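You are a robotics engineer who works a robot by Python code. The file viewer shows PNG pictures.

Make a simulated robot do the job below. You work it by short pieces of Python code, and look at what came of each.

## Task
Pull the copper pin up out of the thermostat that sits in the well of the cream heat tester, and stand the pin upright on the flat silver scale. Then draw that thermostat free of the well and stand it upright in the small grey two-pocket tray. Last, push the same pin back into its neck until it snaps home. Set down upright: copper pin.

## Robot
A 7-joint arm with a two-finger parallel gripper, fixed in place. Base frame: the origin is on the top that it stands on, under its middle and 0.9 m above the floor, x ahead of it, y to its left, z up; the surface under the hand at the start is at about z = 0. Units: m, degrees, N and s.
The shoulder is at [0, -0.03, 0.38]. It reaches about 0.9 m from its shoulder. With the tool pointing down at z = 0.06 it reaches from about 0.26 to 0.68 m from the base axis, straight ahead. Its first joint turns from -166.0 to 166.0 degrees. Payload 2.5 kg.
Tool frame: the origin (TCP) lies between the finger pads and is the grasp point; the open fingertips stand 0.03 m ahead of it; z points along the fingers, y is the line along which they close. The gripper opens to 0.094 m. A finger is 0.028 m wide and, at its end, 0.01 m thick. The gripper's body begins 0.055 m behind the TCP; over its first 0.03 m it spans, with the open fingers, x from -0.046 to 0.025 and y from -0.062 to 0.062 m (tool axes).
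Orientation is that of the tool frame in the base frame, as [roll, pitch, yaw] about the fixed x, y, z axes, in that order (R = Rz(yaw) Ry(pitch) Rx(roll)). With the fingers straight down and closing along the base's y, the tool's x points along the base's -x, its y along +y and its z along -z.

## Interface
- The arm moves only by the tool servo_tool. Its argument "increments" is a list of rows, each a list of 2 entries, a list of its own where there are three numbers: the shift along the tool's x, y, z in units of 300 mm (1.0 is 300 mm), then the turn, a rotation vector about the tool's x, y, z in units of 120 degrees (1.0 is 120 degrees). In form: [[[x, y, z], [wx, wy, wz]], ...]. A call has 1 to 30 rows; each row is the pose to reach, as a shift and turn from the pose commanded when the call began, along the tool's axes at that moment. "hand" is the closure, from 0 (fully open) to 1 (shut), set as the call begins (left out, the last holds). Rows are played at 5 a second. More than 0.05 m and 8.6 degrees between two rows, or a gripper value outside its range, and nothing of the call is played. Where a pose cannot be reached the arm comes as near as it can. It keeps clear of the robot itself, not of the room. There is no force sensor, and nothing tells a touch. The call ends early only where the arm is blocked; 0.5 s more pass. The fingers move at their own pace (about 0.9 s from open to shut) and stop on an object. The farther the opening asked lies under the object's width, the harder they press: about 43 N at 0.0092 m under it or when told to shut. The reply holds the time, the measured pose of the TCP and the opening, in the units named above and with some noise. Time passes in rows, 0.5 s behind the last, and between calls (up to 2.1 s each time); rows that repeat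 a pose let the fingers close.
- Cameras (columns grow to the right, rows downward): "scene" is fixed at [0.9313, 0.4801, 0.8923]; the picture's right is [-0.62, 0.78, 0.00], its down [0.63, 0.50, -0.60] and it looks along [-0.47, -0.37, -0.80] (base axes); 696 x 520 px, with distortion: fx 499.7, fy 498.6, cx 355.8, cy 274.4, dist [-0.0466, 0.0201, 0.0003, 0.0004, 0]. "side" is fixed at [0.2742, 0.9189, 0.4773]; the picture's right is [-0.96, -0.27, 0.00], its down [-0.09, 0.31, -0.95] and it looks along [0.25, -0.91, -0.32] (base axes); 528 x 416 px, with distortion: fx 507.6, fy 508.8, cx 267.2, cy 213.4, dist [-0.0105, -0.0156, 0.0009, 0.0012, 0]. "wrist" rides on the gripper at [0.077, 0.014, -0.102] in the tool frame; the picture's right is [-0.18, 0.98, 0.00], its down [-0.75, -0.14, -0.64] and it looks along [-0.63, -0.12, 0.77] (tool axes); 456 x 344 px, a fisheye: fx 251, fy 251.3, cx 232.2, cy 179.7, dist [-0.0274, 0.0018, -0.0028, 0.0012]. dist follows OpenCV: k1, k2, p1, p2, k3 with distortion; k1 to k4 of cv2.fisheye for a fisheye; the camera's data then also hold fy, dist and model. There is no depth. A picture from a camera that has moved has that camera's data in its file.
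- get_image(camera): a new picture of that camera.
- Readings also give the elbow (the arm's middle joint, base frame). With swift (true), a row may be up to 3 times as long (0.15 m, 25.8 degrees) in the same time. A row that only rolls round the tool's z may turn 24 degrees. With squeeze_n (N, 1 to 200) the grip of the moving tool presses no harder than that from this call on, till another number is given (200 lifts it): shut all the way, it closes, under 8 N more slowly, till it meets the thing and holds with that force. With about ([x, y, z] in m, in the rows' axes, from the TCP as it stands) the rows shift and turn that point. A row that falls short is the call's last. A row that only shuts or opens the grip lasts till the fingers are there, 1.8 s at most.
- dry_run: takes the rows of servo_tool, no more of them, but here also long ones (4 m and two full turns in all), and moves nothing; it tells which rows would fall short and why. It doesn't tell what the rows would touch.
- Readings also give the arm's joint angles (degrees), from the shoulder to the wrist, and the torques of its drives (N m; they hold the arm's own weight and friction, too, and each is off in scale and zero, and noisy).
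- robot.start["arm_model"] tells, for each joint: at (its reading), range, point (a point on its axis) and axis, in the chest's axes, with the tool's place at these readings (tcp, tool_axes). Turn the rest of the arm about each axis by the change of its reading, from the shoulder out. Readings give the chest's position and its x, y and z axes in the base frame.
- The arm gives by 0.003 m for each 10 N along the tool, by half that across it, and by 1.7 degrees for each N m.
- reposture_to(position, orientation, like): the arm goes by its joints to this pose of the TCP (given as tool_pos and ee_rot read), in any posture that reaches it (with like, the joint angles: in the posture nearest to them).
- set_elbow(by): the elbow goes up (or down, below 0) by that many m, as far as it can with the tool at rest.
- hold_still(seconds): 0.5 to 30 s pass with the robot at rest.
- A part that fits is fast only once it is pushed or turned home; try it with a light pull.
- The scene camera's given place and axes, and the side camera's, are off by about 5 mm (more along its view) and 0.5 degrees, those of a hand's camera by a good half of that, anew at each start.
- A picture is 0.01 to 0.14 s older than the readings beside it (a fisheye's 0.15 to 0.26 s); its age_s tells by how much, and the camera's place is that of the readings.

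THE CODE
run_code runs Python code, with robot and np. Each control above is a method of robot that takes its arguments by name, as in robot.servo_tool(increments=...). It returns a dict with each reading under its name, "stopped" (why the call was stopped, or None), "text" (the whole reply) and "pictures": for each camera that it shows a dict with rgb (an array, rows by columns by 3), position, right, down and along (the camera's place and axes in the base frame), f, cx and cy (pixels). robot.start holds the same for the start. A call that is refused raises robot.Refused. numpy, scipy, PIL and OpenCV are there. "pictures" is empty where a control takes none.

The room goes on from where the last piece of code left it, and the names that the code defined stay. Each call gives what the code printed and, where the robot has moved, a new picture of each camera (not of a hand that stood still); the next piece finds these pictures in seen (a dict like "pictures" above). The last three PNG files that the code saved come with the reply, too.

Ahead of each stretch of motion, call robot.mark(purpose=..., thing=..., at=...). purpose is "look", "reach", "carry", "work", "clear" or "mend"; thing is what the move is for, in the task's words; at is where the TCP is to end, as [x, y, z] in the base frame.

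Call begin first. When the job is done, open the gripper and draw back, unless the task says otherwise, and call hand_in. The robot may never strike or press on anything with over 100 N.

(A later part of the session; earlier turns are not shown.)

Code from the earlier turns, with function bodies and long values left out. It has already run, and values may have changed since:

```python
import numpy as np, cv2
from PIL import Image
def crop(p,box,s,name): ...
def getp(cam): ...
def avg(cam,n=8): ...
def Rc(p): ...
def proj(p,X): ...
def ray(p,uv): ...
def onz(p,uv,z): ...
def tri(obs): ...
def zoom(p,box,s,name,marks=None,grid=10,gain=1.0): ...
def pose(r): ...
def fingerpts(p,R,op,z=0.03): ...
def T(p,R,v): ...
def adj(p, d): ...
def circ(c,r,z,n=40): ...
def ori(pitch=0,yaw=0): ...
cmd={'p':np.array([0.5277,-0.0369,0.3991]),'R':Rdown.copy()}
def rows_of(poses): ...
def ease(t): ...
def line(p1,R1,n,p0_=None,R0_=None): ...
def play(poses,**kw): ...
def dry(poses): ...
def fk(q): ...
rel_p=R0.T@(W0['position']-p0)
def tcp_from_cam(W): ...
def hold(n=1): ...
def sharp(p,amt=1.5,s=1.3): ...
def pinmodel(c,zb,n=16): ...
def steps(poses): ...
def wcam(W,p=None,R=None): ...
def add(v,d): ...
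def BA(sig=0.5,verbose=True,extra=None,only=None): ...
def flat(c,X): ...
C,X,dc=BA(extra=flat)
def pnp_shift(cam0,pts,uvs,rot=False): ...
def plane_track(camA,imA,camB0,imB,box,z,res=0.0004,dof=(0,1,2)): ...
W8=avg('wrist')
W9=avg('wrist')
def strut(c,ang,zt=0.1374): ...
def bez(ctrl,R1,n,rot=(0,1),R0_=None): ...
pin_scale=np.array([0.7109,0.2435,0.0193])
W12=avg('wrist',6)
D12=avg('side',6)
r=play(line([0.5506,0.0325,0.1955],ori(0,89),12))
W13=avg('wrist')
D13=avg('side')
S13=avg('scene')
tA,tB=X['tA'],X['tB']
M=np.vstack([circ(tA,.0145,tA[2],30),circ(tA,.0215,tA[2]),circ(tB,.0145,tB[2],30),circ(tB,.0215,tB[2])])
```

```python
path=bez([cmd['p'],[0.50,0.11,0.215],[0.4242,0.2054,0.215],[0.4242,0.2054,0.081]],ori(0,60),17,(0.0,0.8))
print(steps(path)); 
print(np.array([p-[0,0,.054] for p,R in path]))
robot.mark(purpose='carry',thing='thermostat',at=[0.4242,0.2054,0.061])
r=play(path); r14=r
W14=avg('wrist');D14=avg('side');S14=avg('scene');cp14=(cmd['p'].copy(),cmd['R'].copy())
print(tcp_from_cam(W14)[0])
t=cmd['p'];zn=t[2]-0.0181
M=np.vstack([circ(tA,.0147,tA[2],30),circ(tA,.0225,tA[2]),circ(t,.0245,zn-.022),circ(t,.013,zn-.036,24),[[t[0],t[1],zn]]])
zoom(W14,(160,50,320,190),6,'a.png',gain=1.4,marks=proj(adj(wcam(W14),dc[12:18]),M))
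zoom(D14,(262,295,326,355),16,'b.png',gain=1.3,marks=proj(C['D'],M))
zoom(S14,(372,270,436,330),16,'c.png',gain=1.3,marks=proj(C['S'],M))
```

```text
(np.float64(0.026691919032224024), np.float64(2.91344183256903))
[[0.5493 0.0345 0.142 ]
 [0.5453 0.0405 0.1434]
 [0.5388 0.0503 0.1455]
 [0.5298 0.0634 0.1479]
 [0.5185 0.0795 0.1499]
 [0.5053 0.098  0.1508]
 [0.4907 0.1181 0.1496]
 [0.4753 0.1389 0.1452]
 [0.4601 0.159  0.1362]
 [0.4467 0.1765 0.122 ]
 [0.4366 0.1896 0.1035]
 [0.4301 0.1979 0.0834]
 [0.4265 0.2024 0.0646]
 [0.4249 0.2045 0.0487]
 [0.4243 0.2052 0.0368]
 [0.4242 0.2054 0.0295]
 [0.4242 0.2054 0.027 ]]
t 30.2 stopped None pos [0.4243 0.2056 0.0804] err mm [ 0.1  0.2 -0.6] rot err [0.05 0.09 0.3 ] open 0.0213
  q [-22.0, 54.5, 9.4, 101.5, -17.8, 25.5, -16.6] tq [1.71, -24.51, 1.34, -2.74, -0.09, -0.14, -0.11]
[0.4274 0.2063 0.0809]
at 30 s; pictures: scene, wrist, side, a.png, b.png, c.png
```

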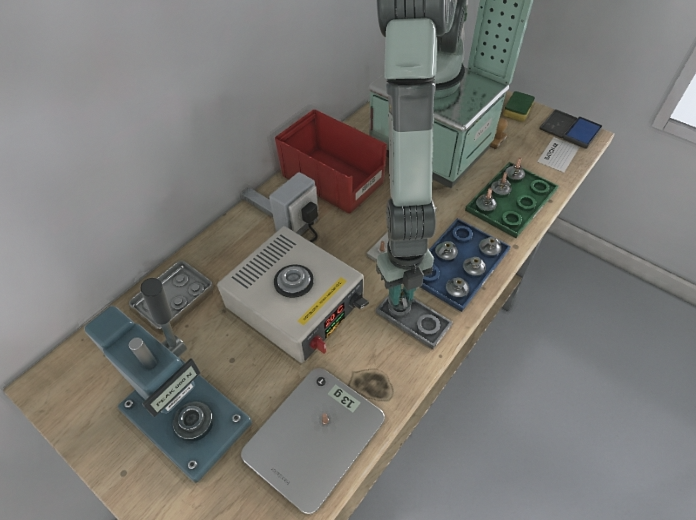

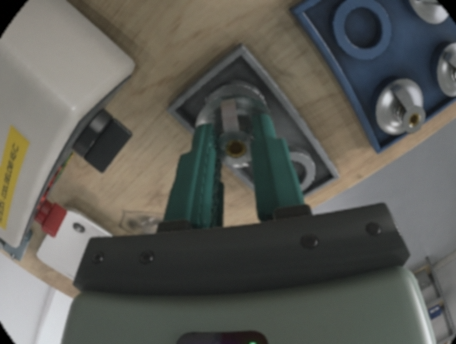

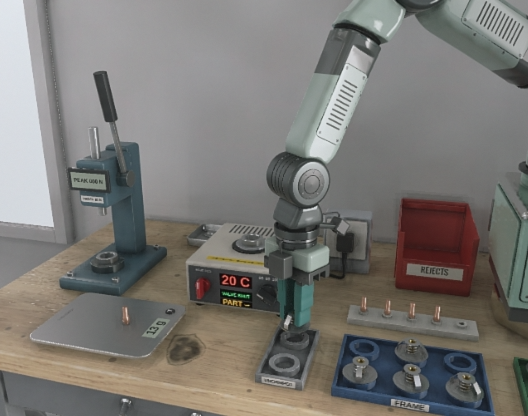

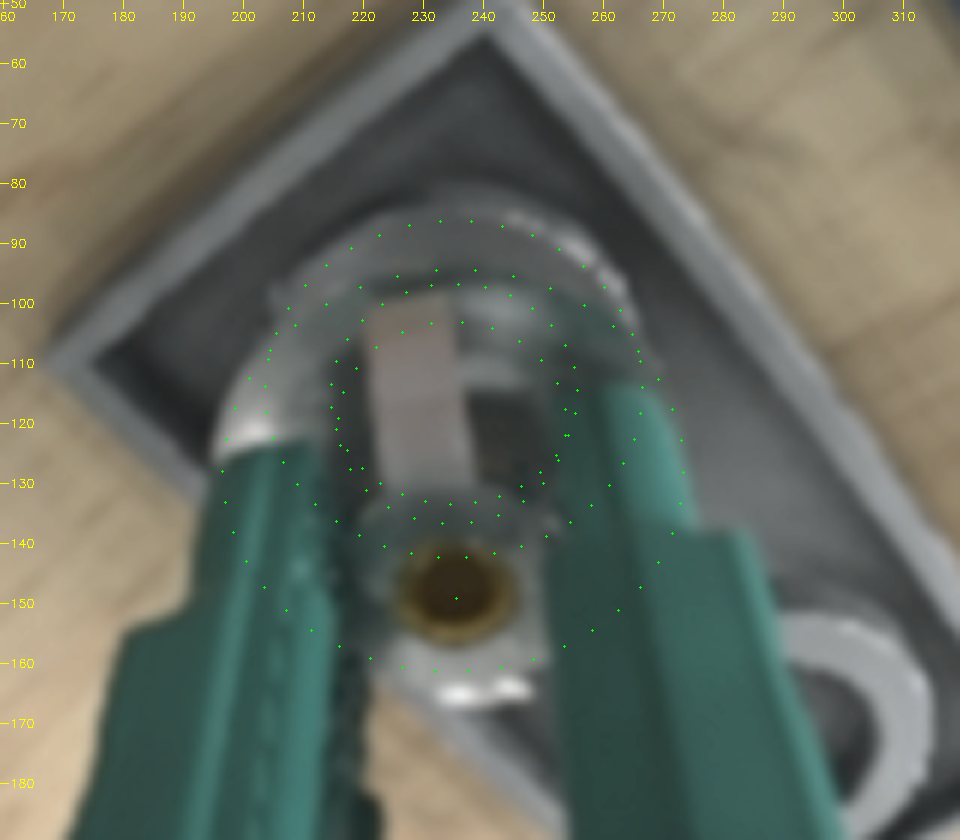

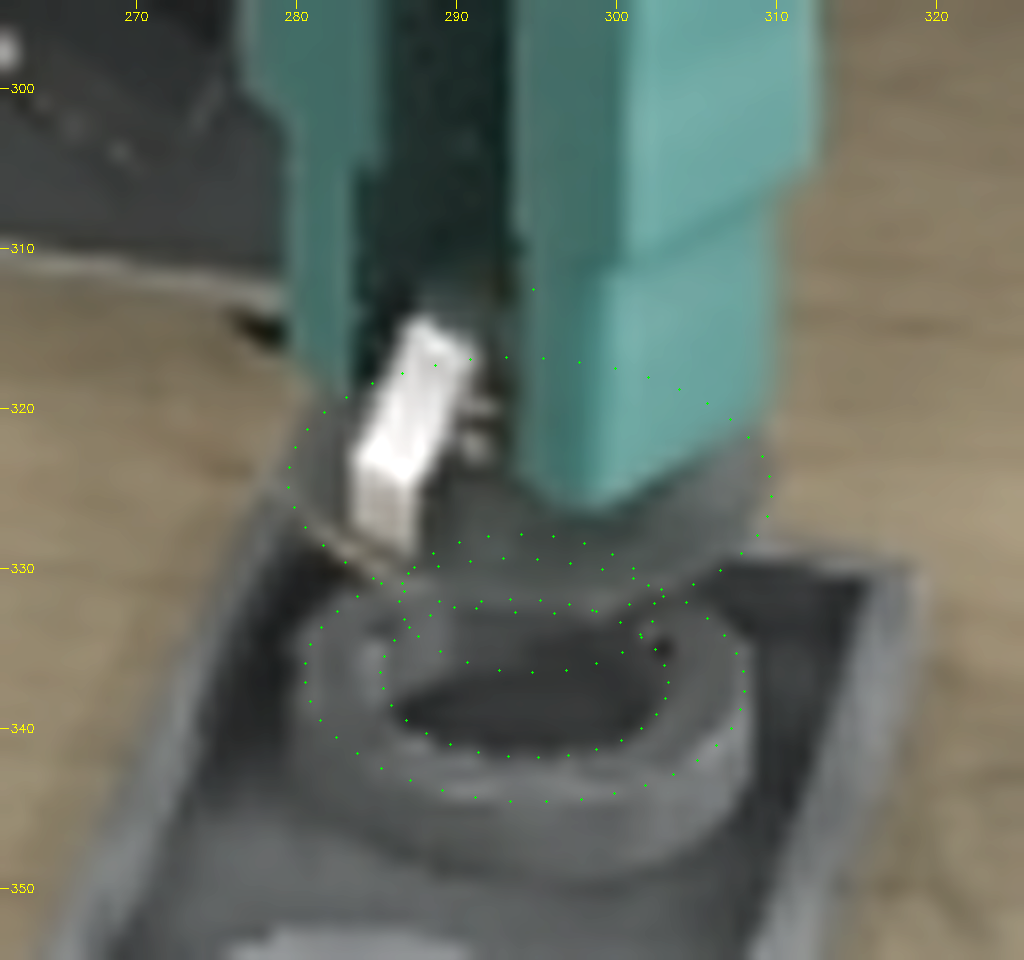

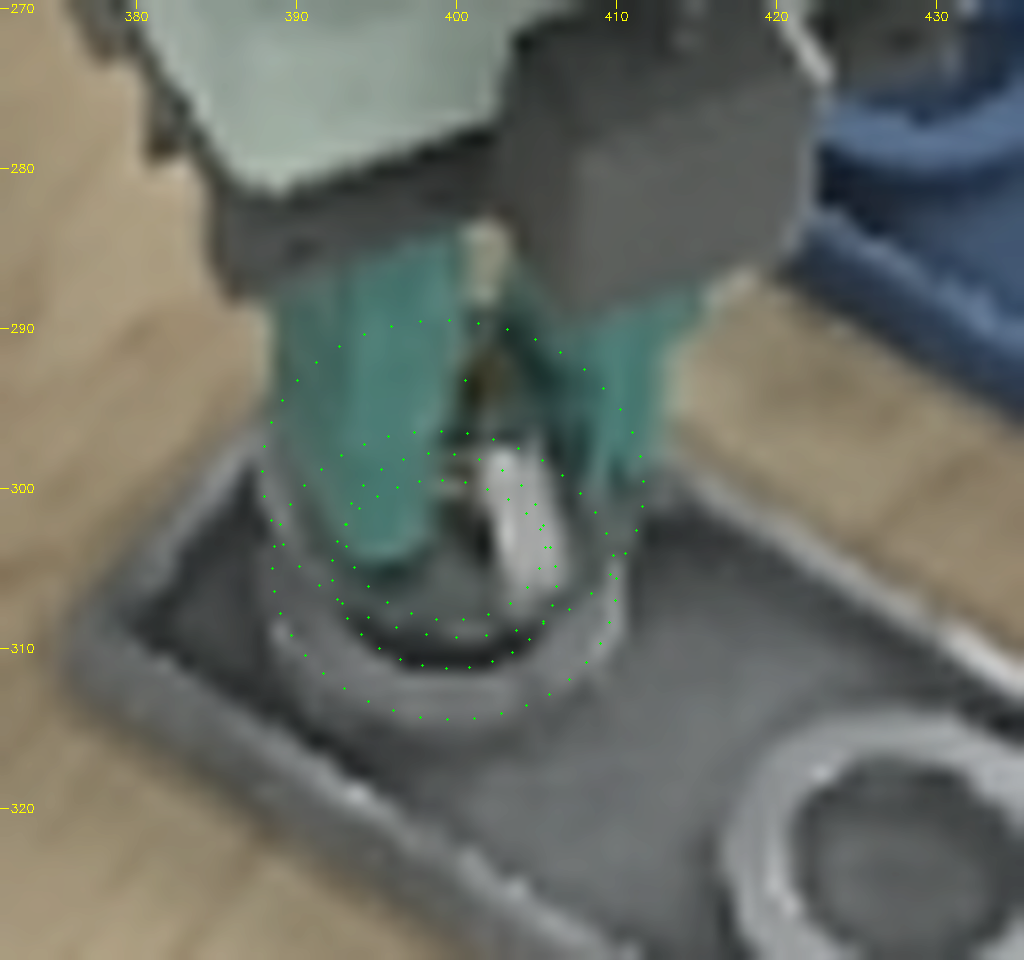

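```python
Wc=adj(wcam(W14),dc[12:18])
M=np.vstack([circ(tA,.0147,tA[2],30),circ(tA,.0228,tA[2]),circ(tB,.0147,tB[2],30),circ(tB,.0228,tB[2]),circ(t,.0252,zn-.0215,60)])
zoom(sharp(W14,1.0,2),(190,70,280,130),11,'a.png',gain=1.9,marks=proj(Wc,M))
zoom(W14,(270,135,345,205),11,'b.png',gain=1.4,marks=proj(Wc,M))
zoom(W14,(150,30,350,200),5,'c.png',gain=1.4)
```

```text
at 30 s; pictures: a.png, b.png, c.png
```

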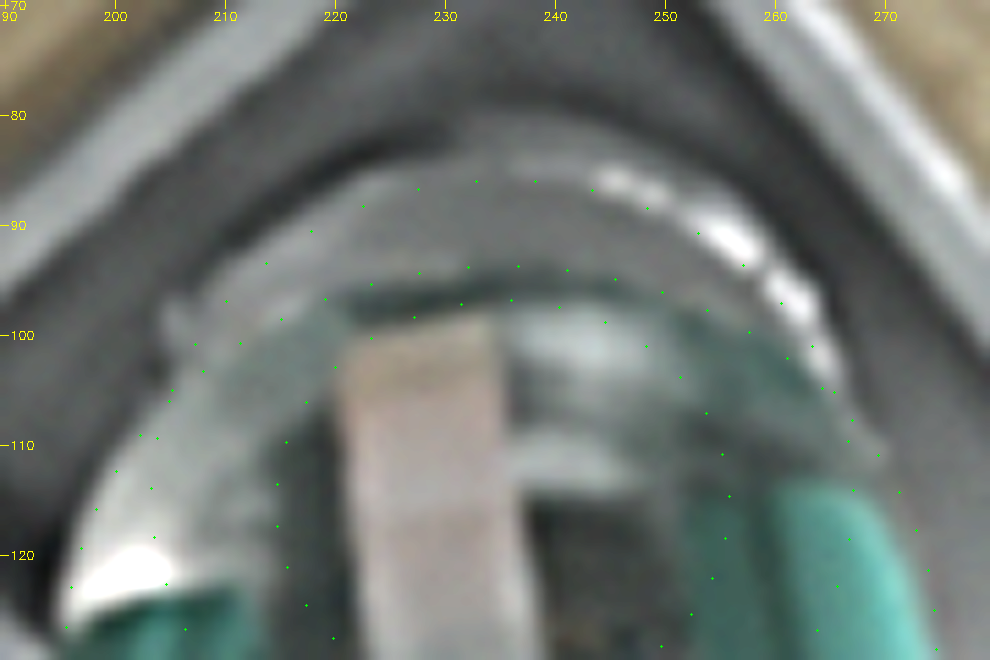

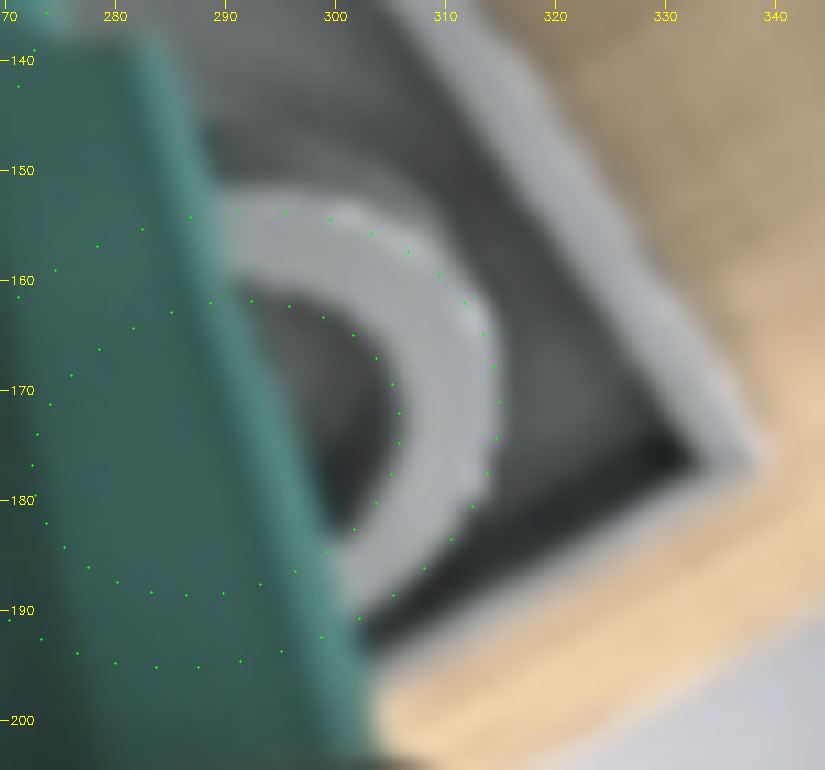

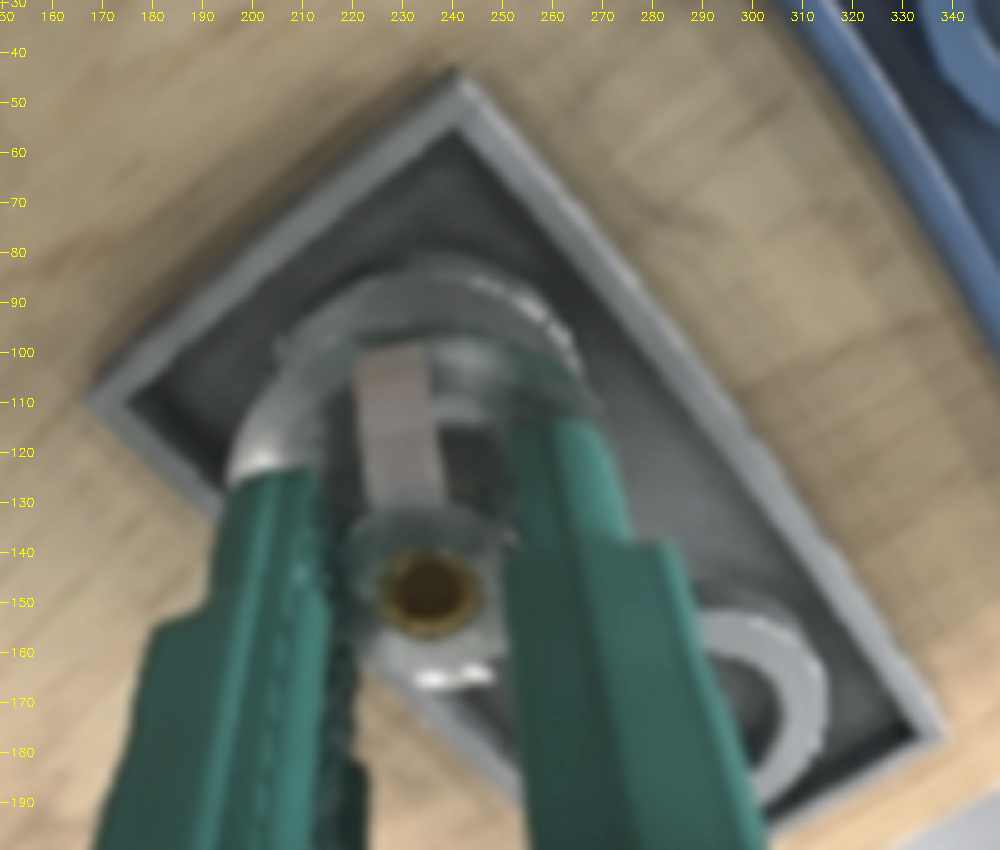

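```python
r=play(line([0.4237,0.2052,0.0602],ori(0,60),8)); r15=r
W15=avg('wrist');D15=avg('side');S15=avg('scene');cp15=(cmd['p'].copy(),cmd['R'].copy())
print(tcp_from_cam(W15)[0])
M=np.vstack([circ(tA,.0245,0.0208),[[tA[0],tA[1],0.0428]]])
zoom(W15,(160,50,320,190),6,'a.png',gain=1.4,marks=proj(adj(wcam(W15),dc[12:18]),M))
zoom(D15,(262,295,326,355),16,'b.png',gain=1.3,marks=proj(C['D'],M))
zoom(S15,(372,270,436,330),16,'c.png',gain=1.3,marks=proj(C['S'],M))
print(plane_track(Wc,W14,adj(wcam(W15),dc[12:18]),W15,(0.29,0.385,0.15,0.24),0.003,res=.0008))
```

```text
t 32.0 stopped None pos [0.4231 0.2054 0.0594] err mm [-0.6  0.2 -0.8] rot err [0.14 0.04 0.3 ] open 0.0213
  q [-22.5, 57.0, 8.6, 100.9, -18.2, 23.4, -16.2] tq [1.31, -25.53, 1.22, -2.56, -0.05, -0.12, 0.02]
[0.4265 0.2058 0.062 ]
(array([-0.0009, -0.0007, -0.0227]), np.float64(0.18808479147433063))
at 32 s; pictures: scene, wrist, side, a.png, b.png, c.png
```

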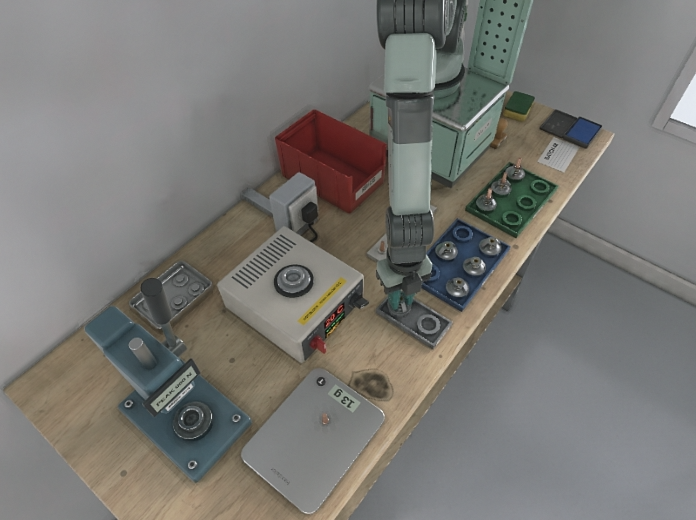

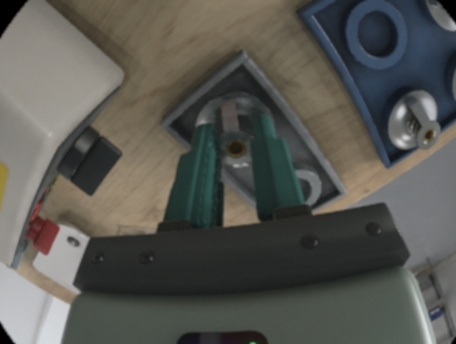

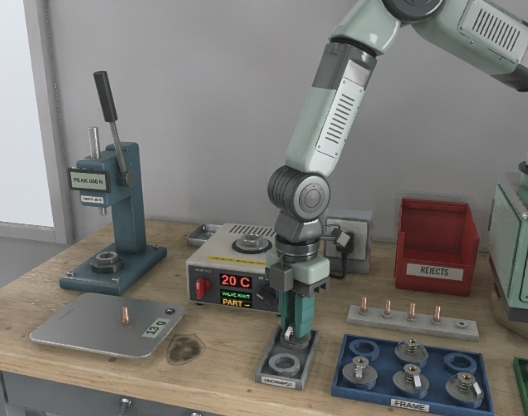

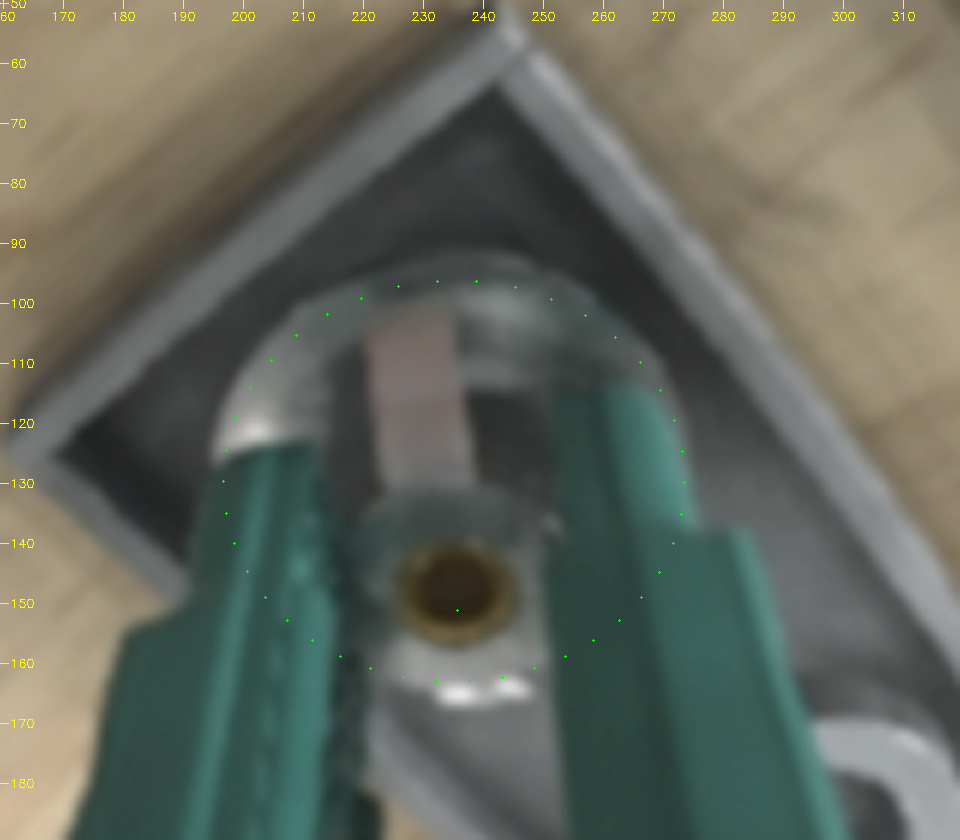

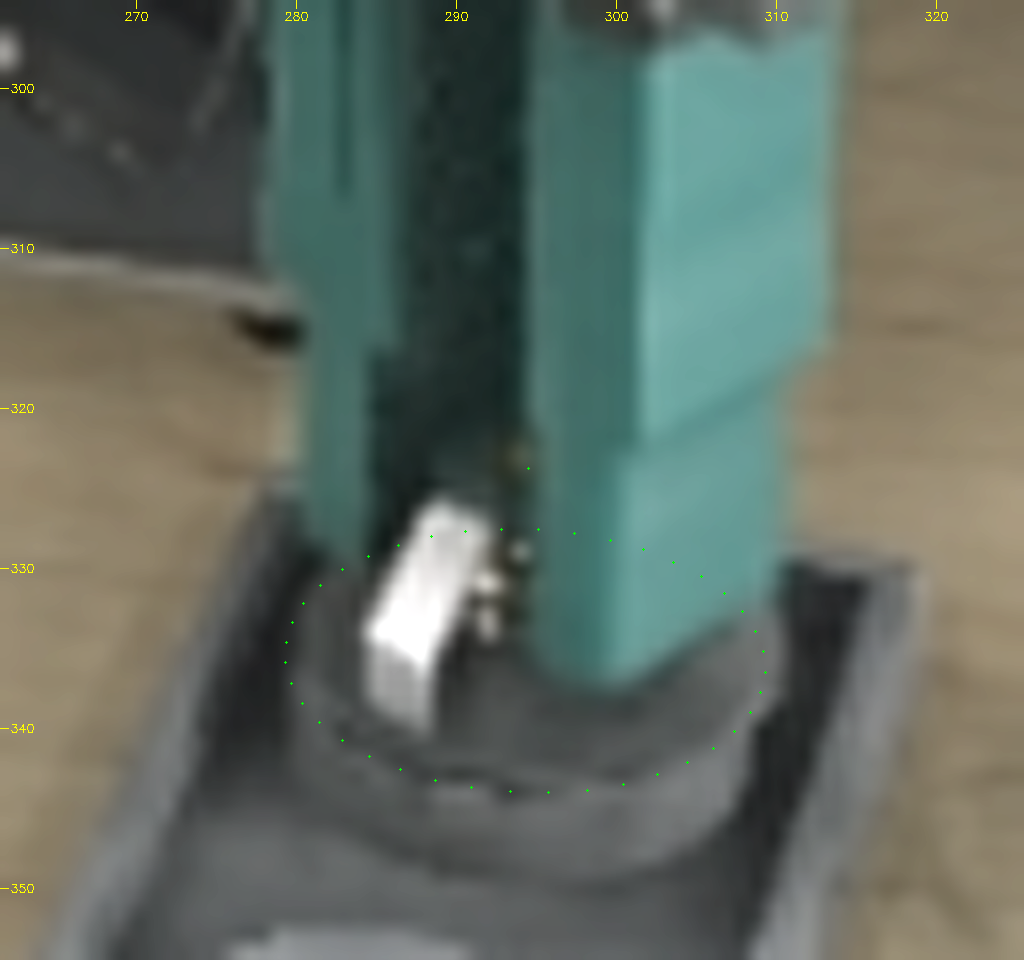

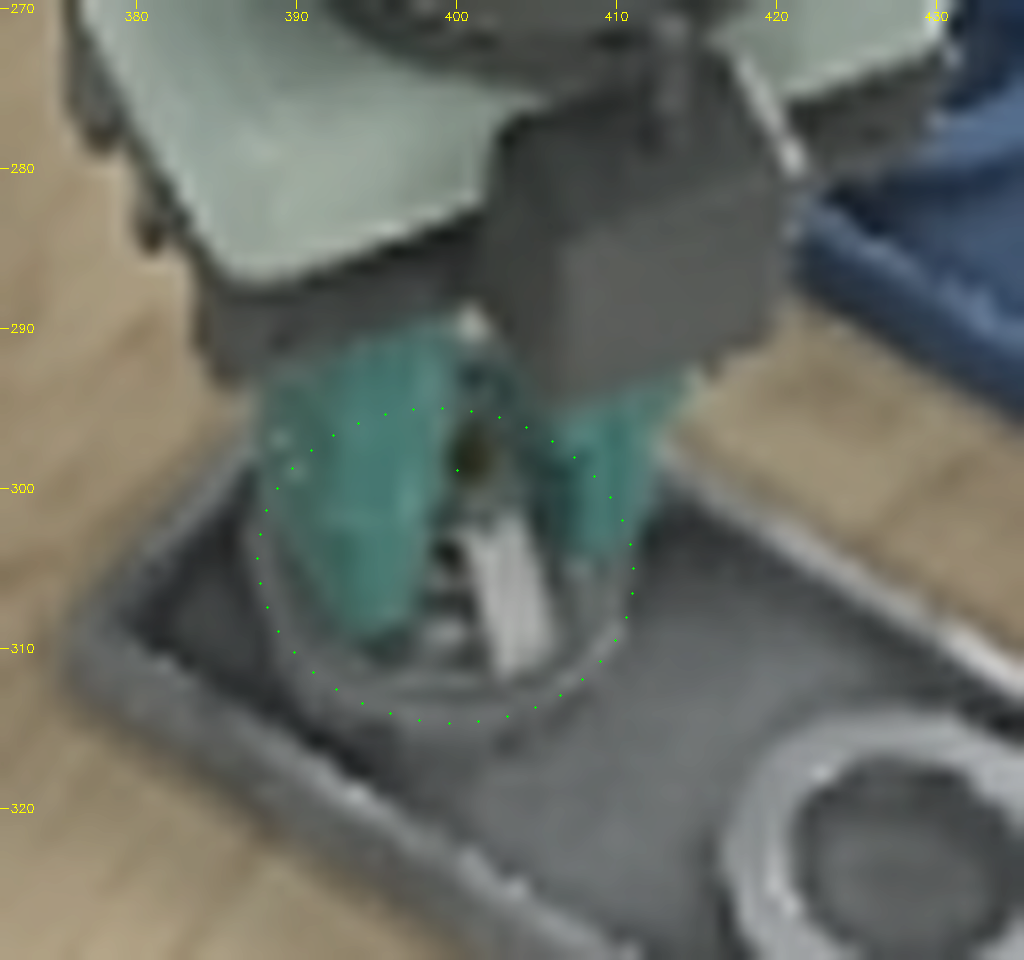

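```python
r=play(line([0.4241,0.2054,0.0584],ori(0,60),2)); r16=r
W16=avg('wrist');D16=avg('side')
W15c=adj(wcam(W15,*cp15),dc[12:18])
print(plane_track(W15c,W15,W15c,W16,(0.29,0.385,0.15,0.24),0.003,res=.0008))
zoom(D16,(262,295,326,355),16,'b.png',gain=1.3,marks=proj(C['D'],M))
zoom(W16,(160,50,320,190),6,'a.png',gain=1.4)
```

```text
t 32.7 stopped None pos [0.4239 0.2047 0.0594] err mm [-0.2 -0.7  1. ] rot err [0.05 0.09 0.3 ] open 0.0213
  q [-22.5, 57.2, 8.7, 100.6, -18.2, 23.6, -16.2] tq [1.1, -23.13, 1.22, -2.77, 0.02, -0.23, -0.02]
(array([-0.0008, -0.0003, -0.0008]), np.float64(0.12622008931767506))
at 33 s; pictures: scene, wrist, side, b.png, a.png
```

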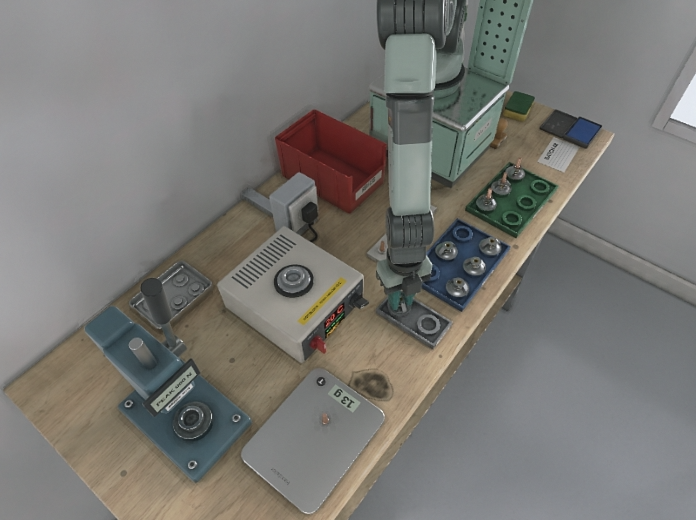

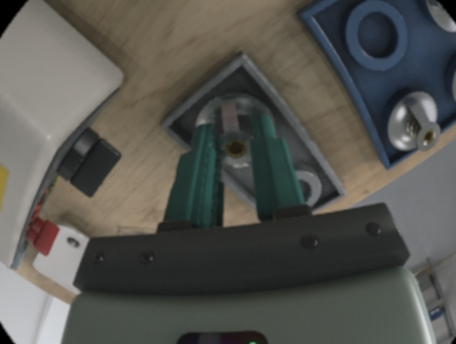

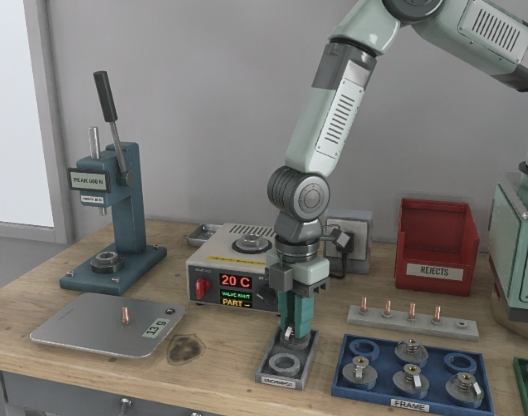

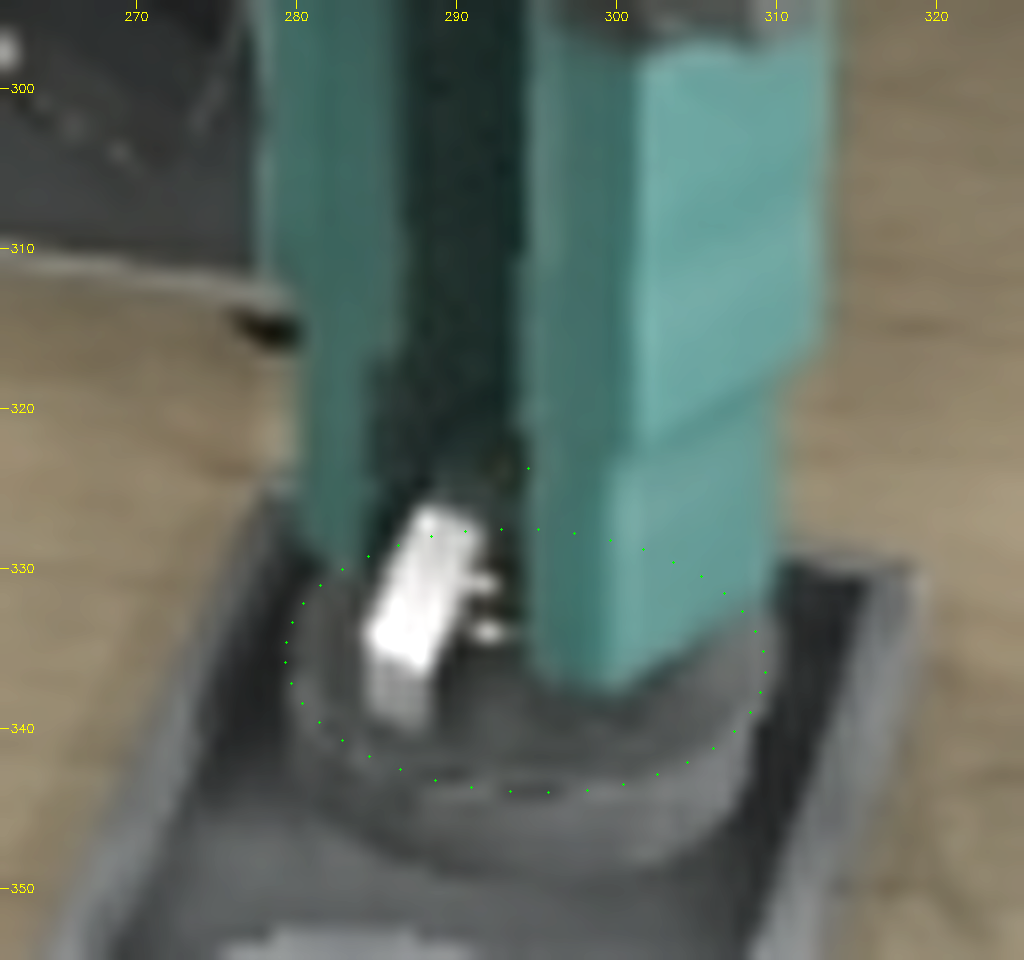

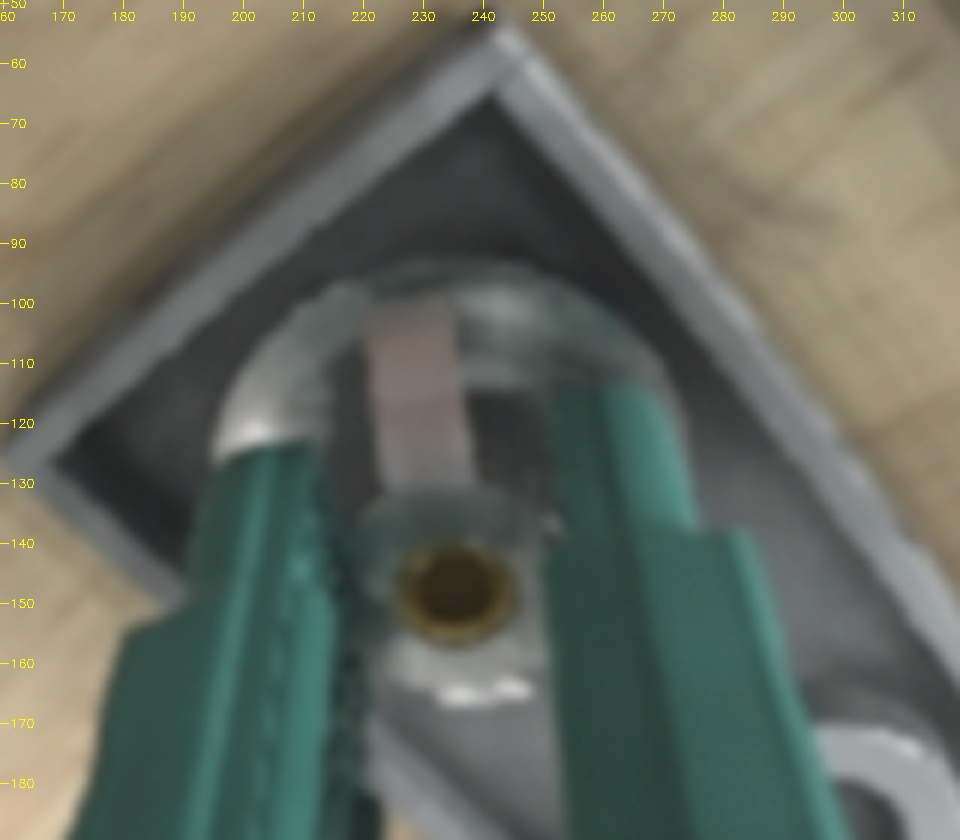

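```python
robot.mark(purpose='clear',thing='thermostat',at=[0.43,0.207,0.11])
r=play(hold(1),hand=0.60); r17=r
W17=avg('wrist',4)
print(tri([(C['S'],(325.3,418.5)),(C['D'],(124.2,306.3))]))
path=bez([cmd['p'],[0.424,0.2054,0.15],[0.50,0.22,0.19],[0.66,0.23,0.17],[0.6905,0.2377,0.100]],ori(30,15),19,(0.2,0.9))
print(steps(path))
for p,R in path: print(p, 'lowest',fingerpts(p,R,0.038)[:,2].min().round(3),'cam',(p+R@rel_p).round(3))
zoom(W17,(160,50,320,190),6,'a.png',gain=1.4)
zoom(S13,(310,405,340,435),24,'b.png',gain=1.2,grid=5)
```

```text
t 33.4 stopped None pos [0.4233 0.2054 0.059 ] err mm [-0.8  0.   0.6] rot err [ 0.1   0.17 -0.2 ] open 0.0372
  q [-22.8, 57.4, 8.5, 100.6, -18.1, 23.4, -15.9] tq [1.27, -24.61, 1.23, -2.3, -0.01, -0.13, 0.02]
(array([0.7123, 0.2472, 0.0514]), [array([-0.18, -2.03]), array([-1.85,  1.1 ])])
(np.float64(0.028681209734686536), np.float64(5.5203394998969255))
[0.4241 0.2054 0.0608] lowest 0.031 cam [0.37  0.147 0.16 ]
[0.4244 0.2055 0.0678] lowest 0.038 cam [0.371 0.147 0.167]
[0.4257 0.2057 0.0793] lowest 0.049 cam [0.372 0.147 0.179]
[0.4294 0.2063 0.0945] lowest 0.064 cam [0.375 0.148 0.194]
[0.4375 0.2076 0.1121] lowest 0.082 cam [0.38  0.149 0.21 ]
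[0.4516 0.2097 0.1296] lowest 0.098 cam [0.389 0.152 0.225]
[0.4718 0.2124 0.1444] lowest 0.112 cam [0.403 0.156 0.236]
[0.4966 0.2154 0.1548] lowest 0.122 cam [0.421 0.162 0.242]
[0.5241 0.2186 0.1607] lowest 0.127 cam [0.442 0.168 0.243]
[0.5526 0.2217 0.1624] lowest 0.128 cam [0.463 0.175 0.24 ]
[0.5806 0.2246 0.1605] lowest 0.126 cam [0.484 0.183 0.232]
[0.6072 0.2273 0.1556] lowest 0.121 cam [0.505 0.191 0.222]
[0.6311 0.2298 0.1481] lowest 0.114 cam [0.524 0.199 0.209]
[0.6516 0.2321 0.1386] lowest 0.105 cam [0.54  0.207 0.195]
[0.6677 0.234  0.128 ] lowest 0.094 cam [0.553 0.213 0.18 ]
[0.6791 0.2356 0.1174] lowest 0.084 cam [0.563 0.219 0.167]
[0.6861 0.2367 0.1083] lowest 0.075 cam [0.569 0.223 0.156]
[0.6895 0.2375 0.1021] lowest 0.069 cam [0.572 0.224 0.149]
[0.6905 0.2377 0.1   ] lowest 0.067 cam [0.573 0.224 0.147]
at 33 s; pictures: scene, wrist, side, a.png, b.png
```

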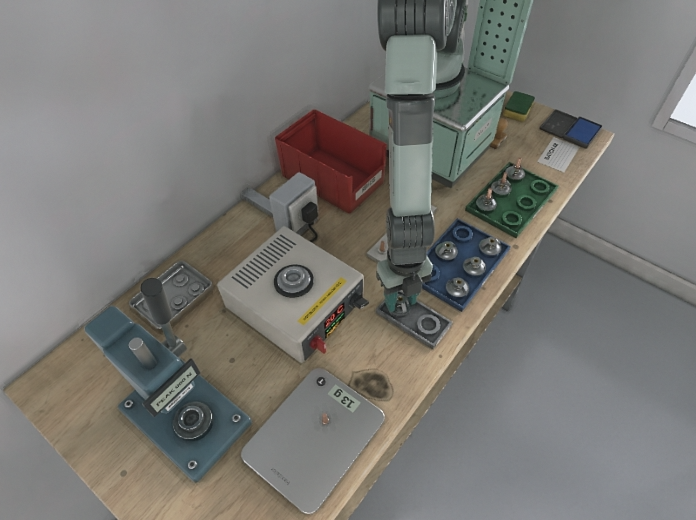

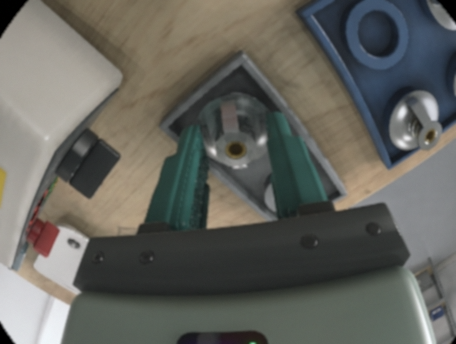

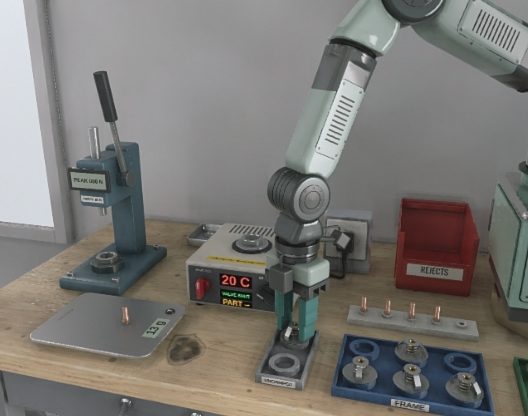

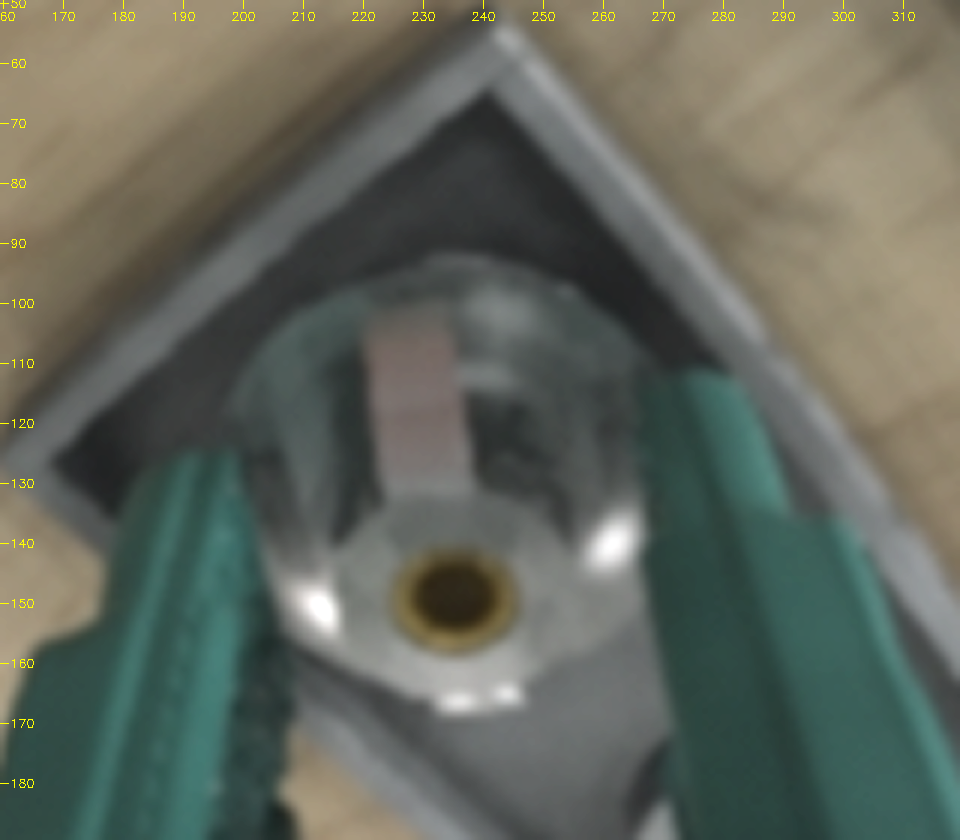

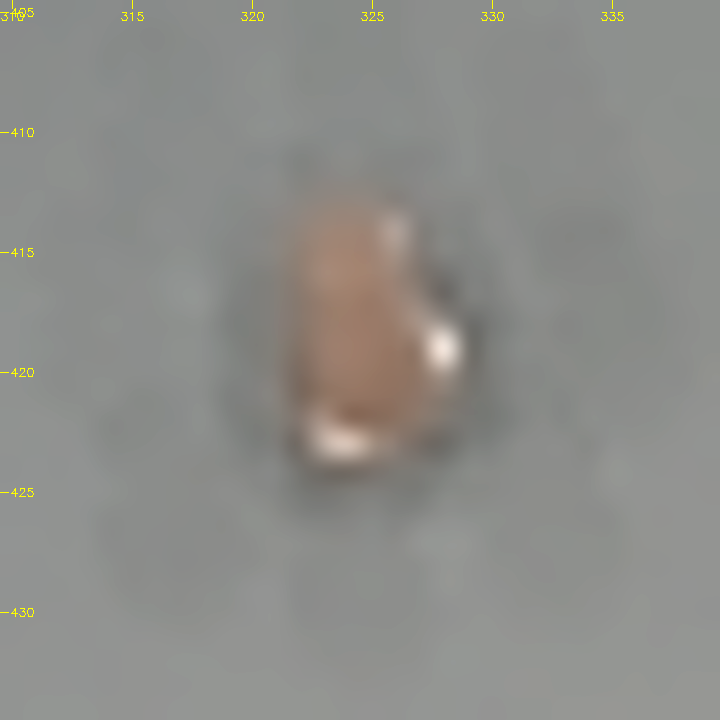

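```python
print(tri([(C['S'],(324.1,414.6)),(C['D'],(124.2,306.3))]))
robot.mark(purpose='reach',thing='copper pin',at=[0.7031,0.2412,0.065])
r=play(path); r18=r
W18=avg('wrist');D18=avg('side');S18=avg('scene');cp18=(cmd['p'].copy(),cmd['R'].copy())
print(tcp_from_cam(W18)[0])
M=np.vstack([pinmodel(pin_scale,pin_scale[2])]+[X[k] for k in('d1','d2','d3','d4')]+[fingerpts(cmd['p'],cmd['R'],r['opening'])])
zoom(W18,(160,0,310,170),6,'a.png',gain=1.1,marks=proj(adj(wcam(W18),dc[12:18]),M))
M2=np.vstack([circ(tA,.0245,0.0208),circ(tA,.0115,0.0428,24),[[tA[0],tA[1],0.0428]]])
zoom(D18,(270,310,320,355),18,'b.png',gain=1.3,marks=proj(C['D'],M2))
zoom(S18,(378,280,424,325),18,'c.png',gain=1.3,marks=proj(C['S'],M2))
```

```text
(array([0.7109, 0.2436, 0.0518]), [array([-0.  , -0.03]), array([-0.03,  0.02])])
t 37.6 stopped None pos [0.6902 0.2365 0.0995] err mm [-0.3 -1.2 -0.5] rot err [-0.03  0.1  -0.2 ] open 0.0372
  q [-23.3, 73.5, -2.7, 54.8, -4.1, 22.0, 11.6] tq [1.69, -30.55, 0.45, -4.9, -0.08, -0.57, -0.11]
[0.6909 0.2353 0.1012]
at 38 s; pictures: scene, wrist, side, a.png, b.png, c.png
```

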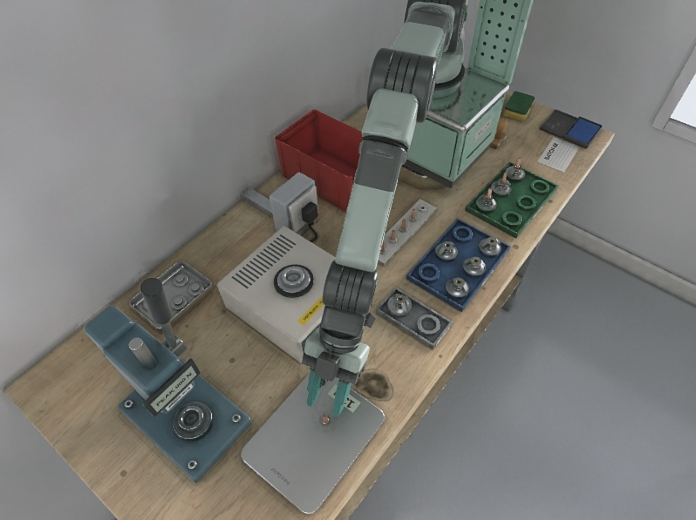

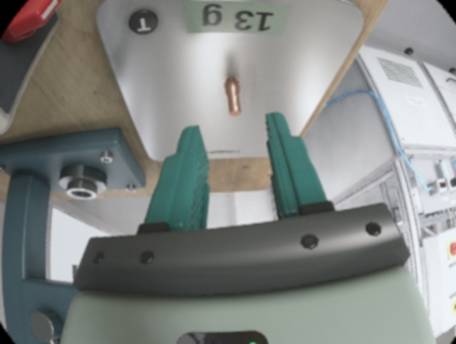

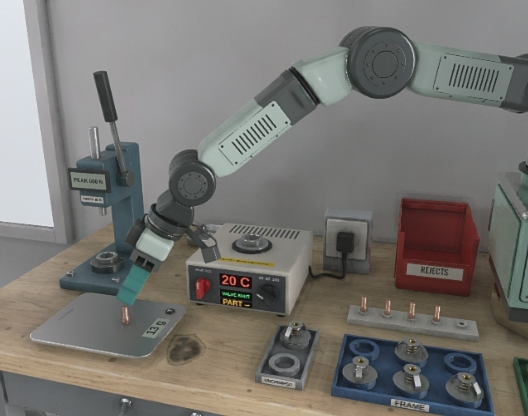

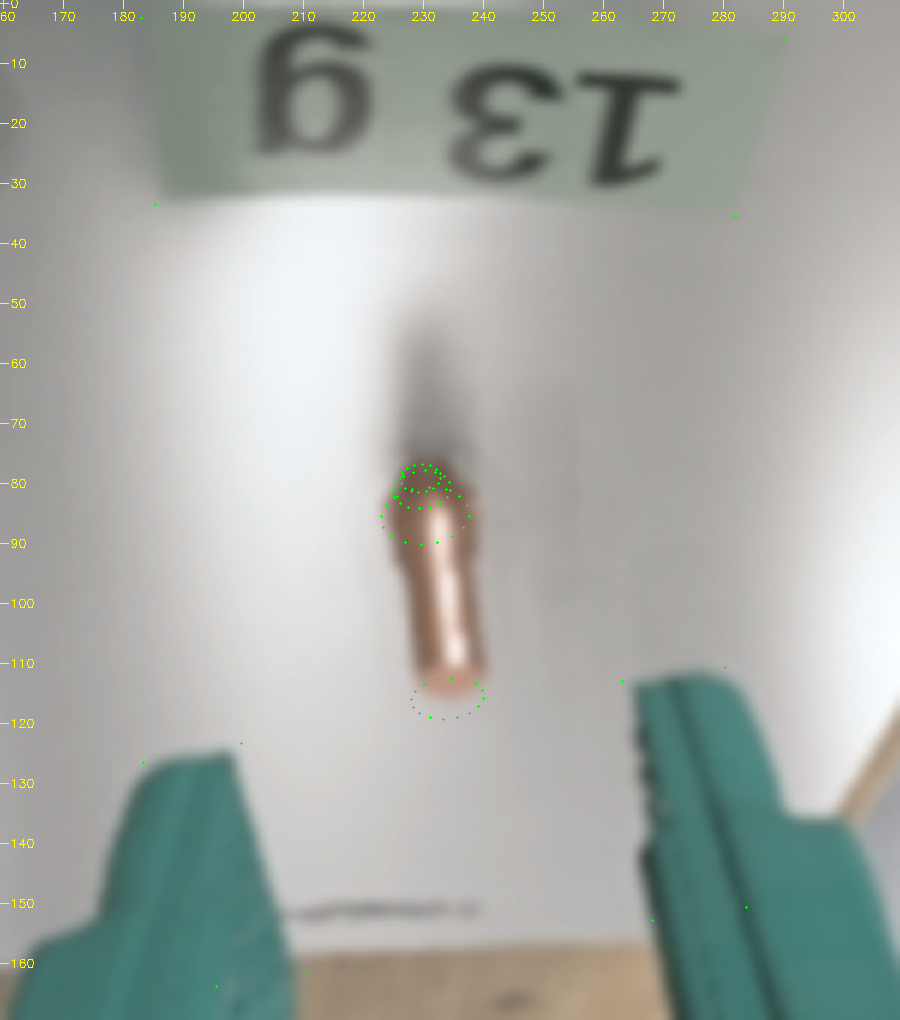

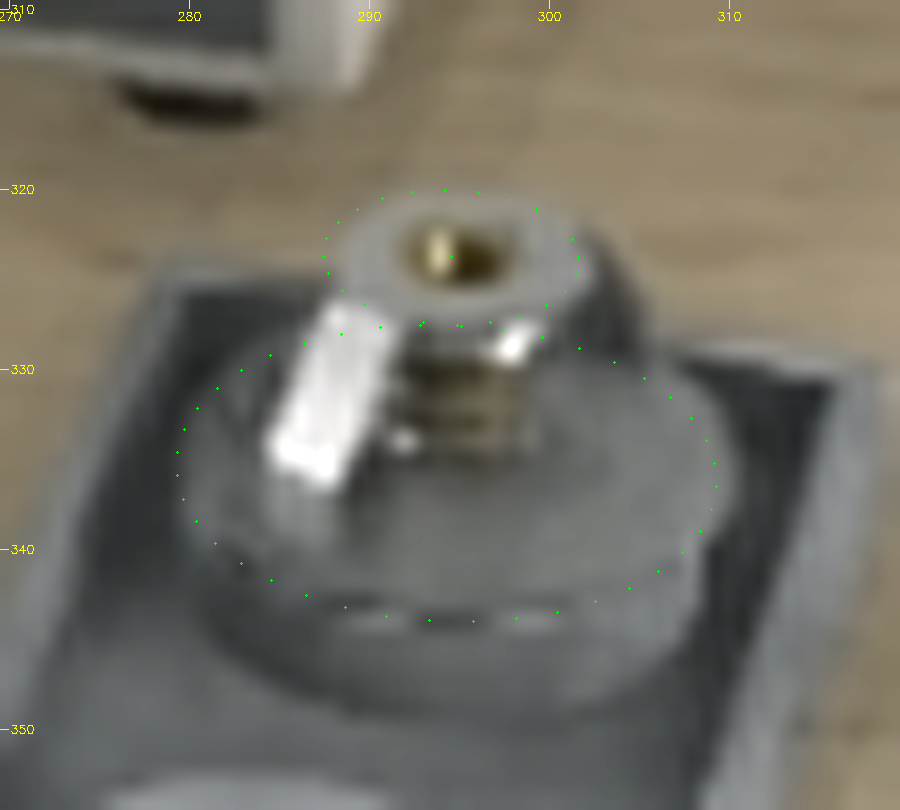

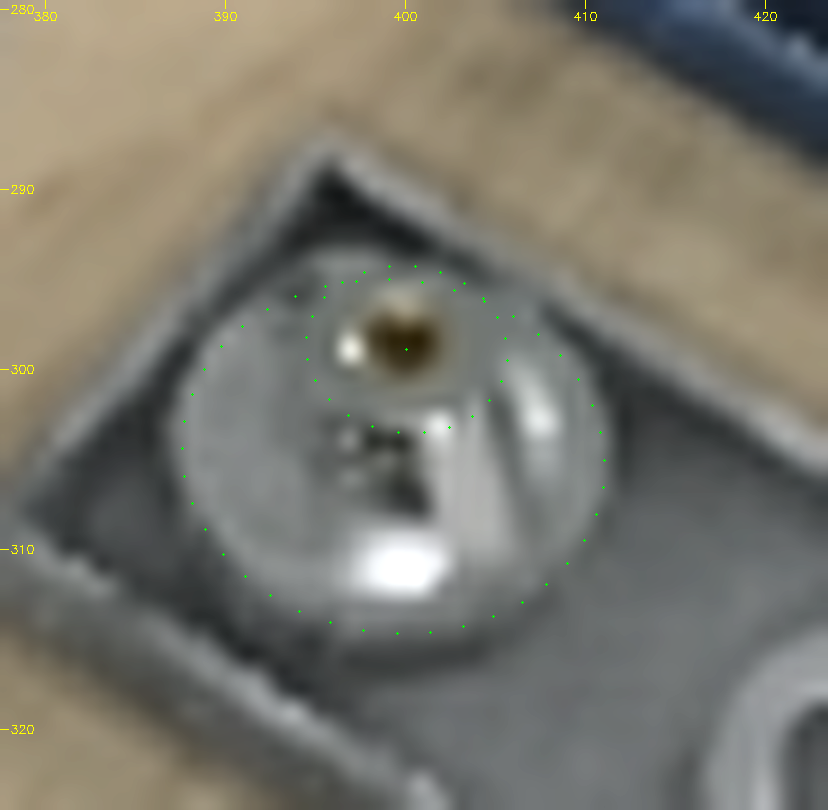

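```python
nk2,e=tri([(C['S'],(399.8,298.2)),(C['D'],(295.0,323.7))]);print(nk2,e)
r=play(line([0.7028,0.2412,0.0650],ori(30,15),7)); r19=r
W19=avg('wrist');cp19=(cmd['p'].copy(),cmd['R'].copy())
a=zoom(W19,(195,90,275,170),8,None,gain=1.1);b=zoom(W9,(195,90,275,170),8,None,gain=1.1);c_=zoom(W8,(195,90,275,170),8,None,gain=1.1)
Image.fromarray(np.hstack([a,b,c_])).save('a.png')
```

```text
[0.4234 0.2047 0.0426] [array([-0.01,  0.19]), array([ 0.19, -0.16])]
t 39.4 stopped None pos [0.7016 0.2412 0.0647] err mm [-1.2  0.  -0.3] rot err [-0.03  0.1  -0.1 ] open 0.0372
  q [-23.0, 80.5, -2.6, 45.7, -4.0, 24.1, 11.5] tq [1.61, -30.7, 0.17, -5.24, -0.05, -0.46, -0.08]
at 39 s; pictures: scene, wrist, side, a.png
```

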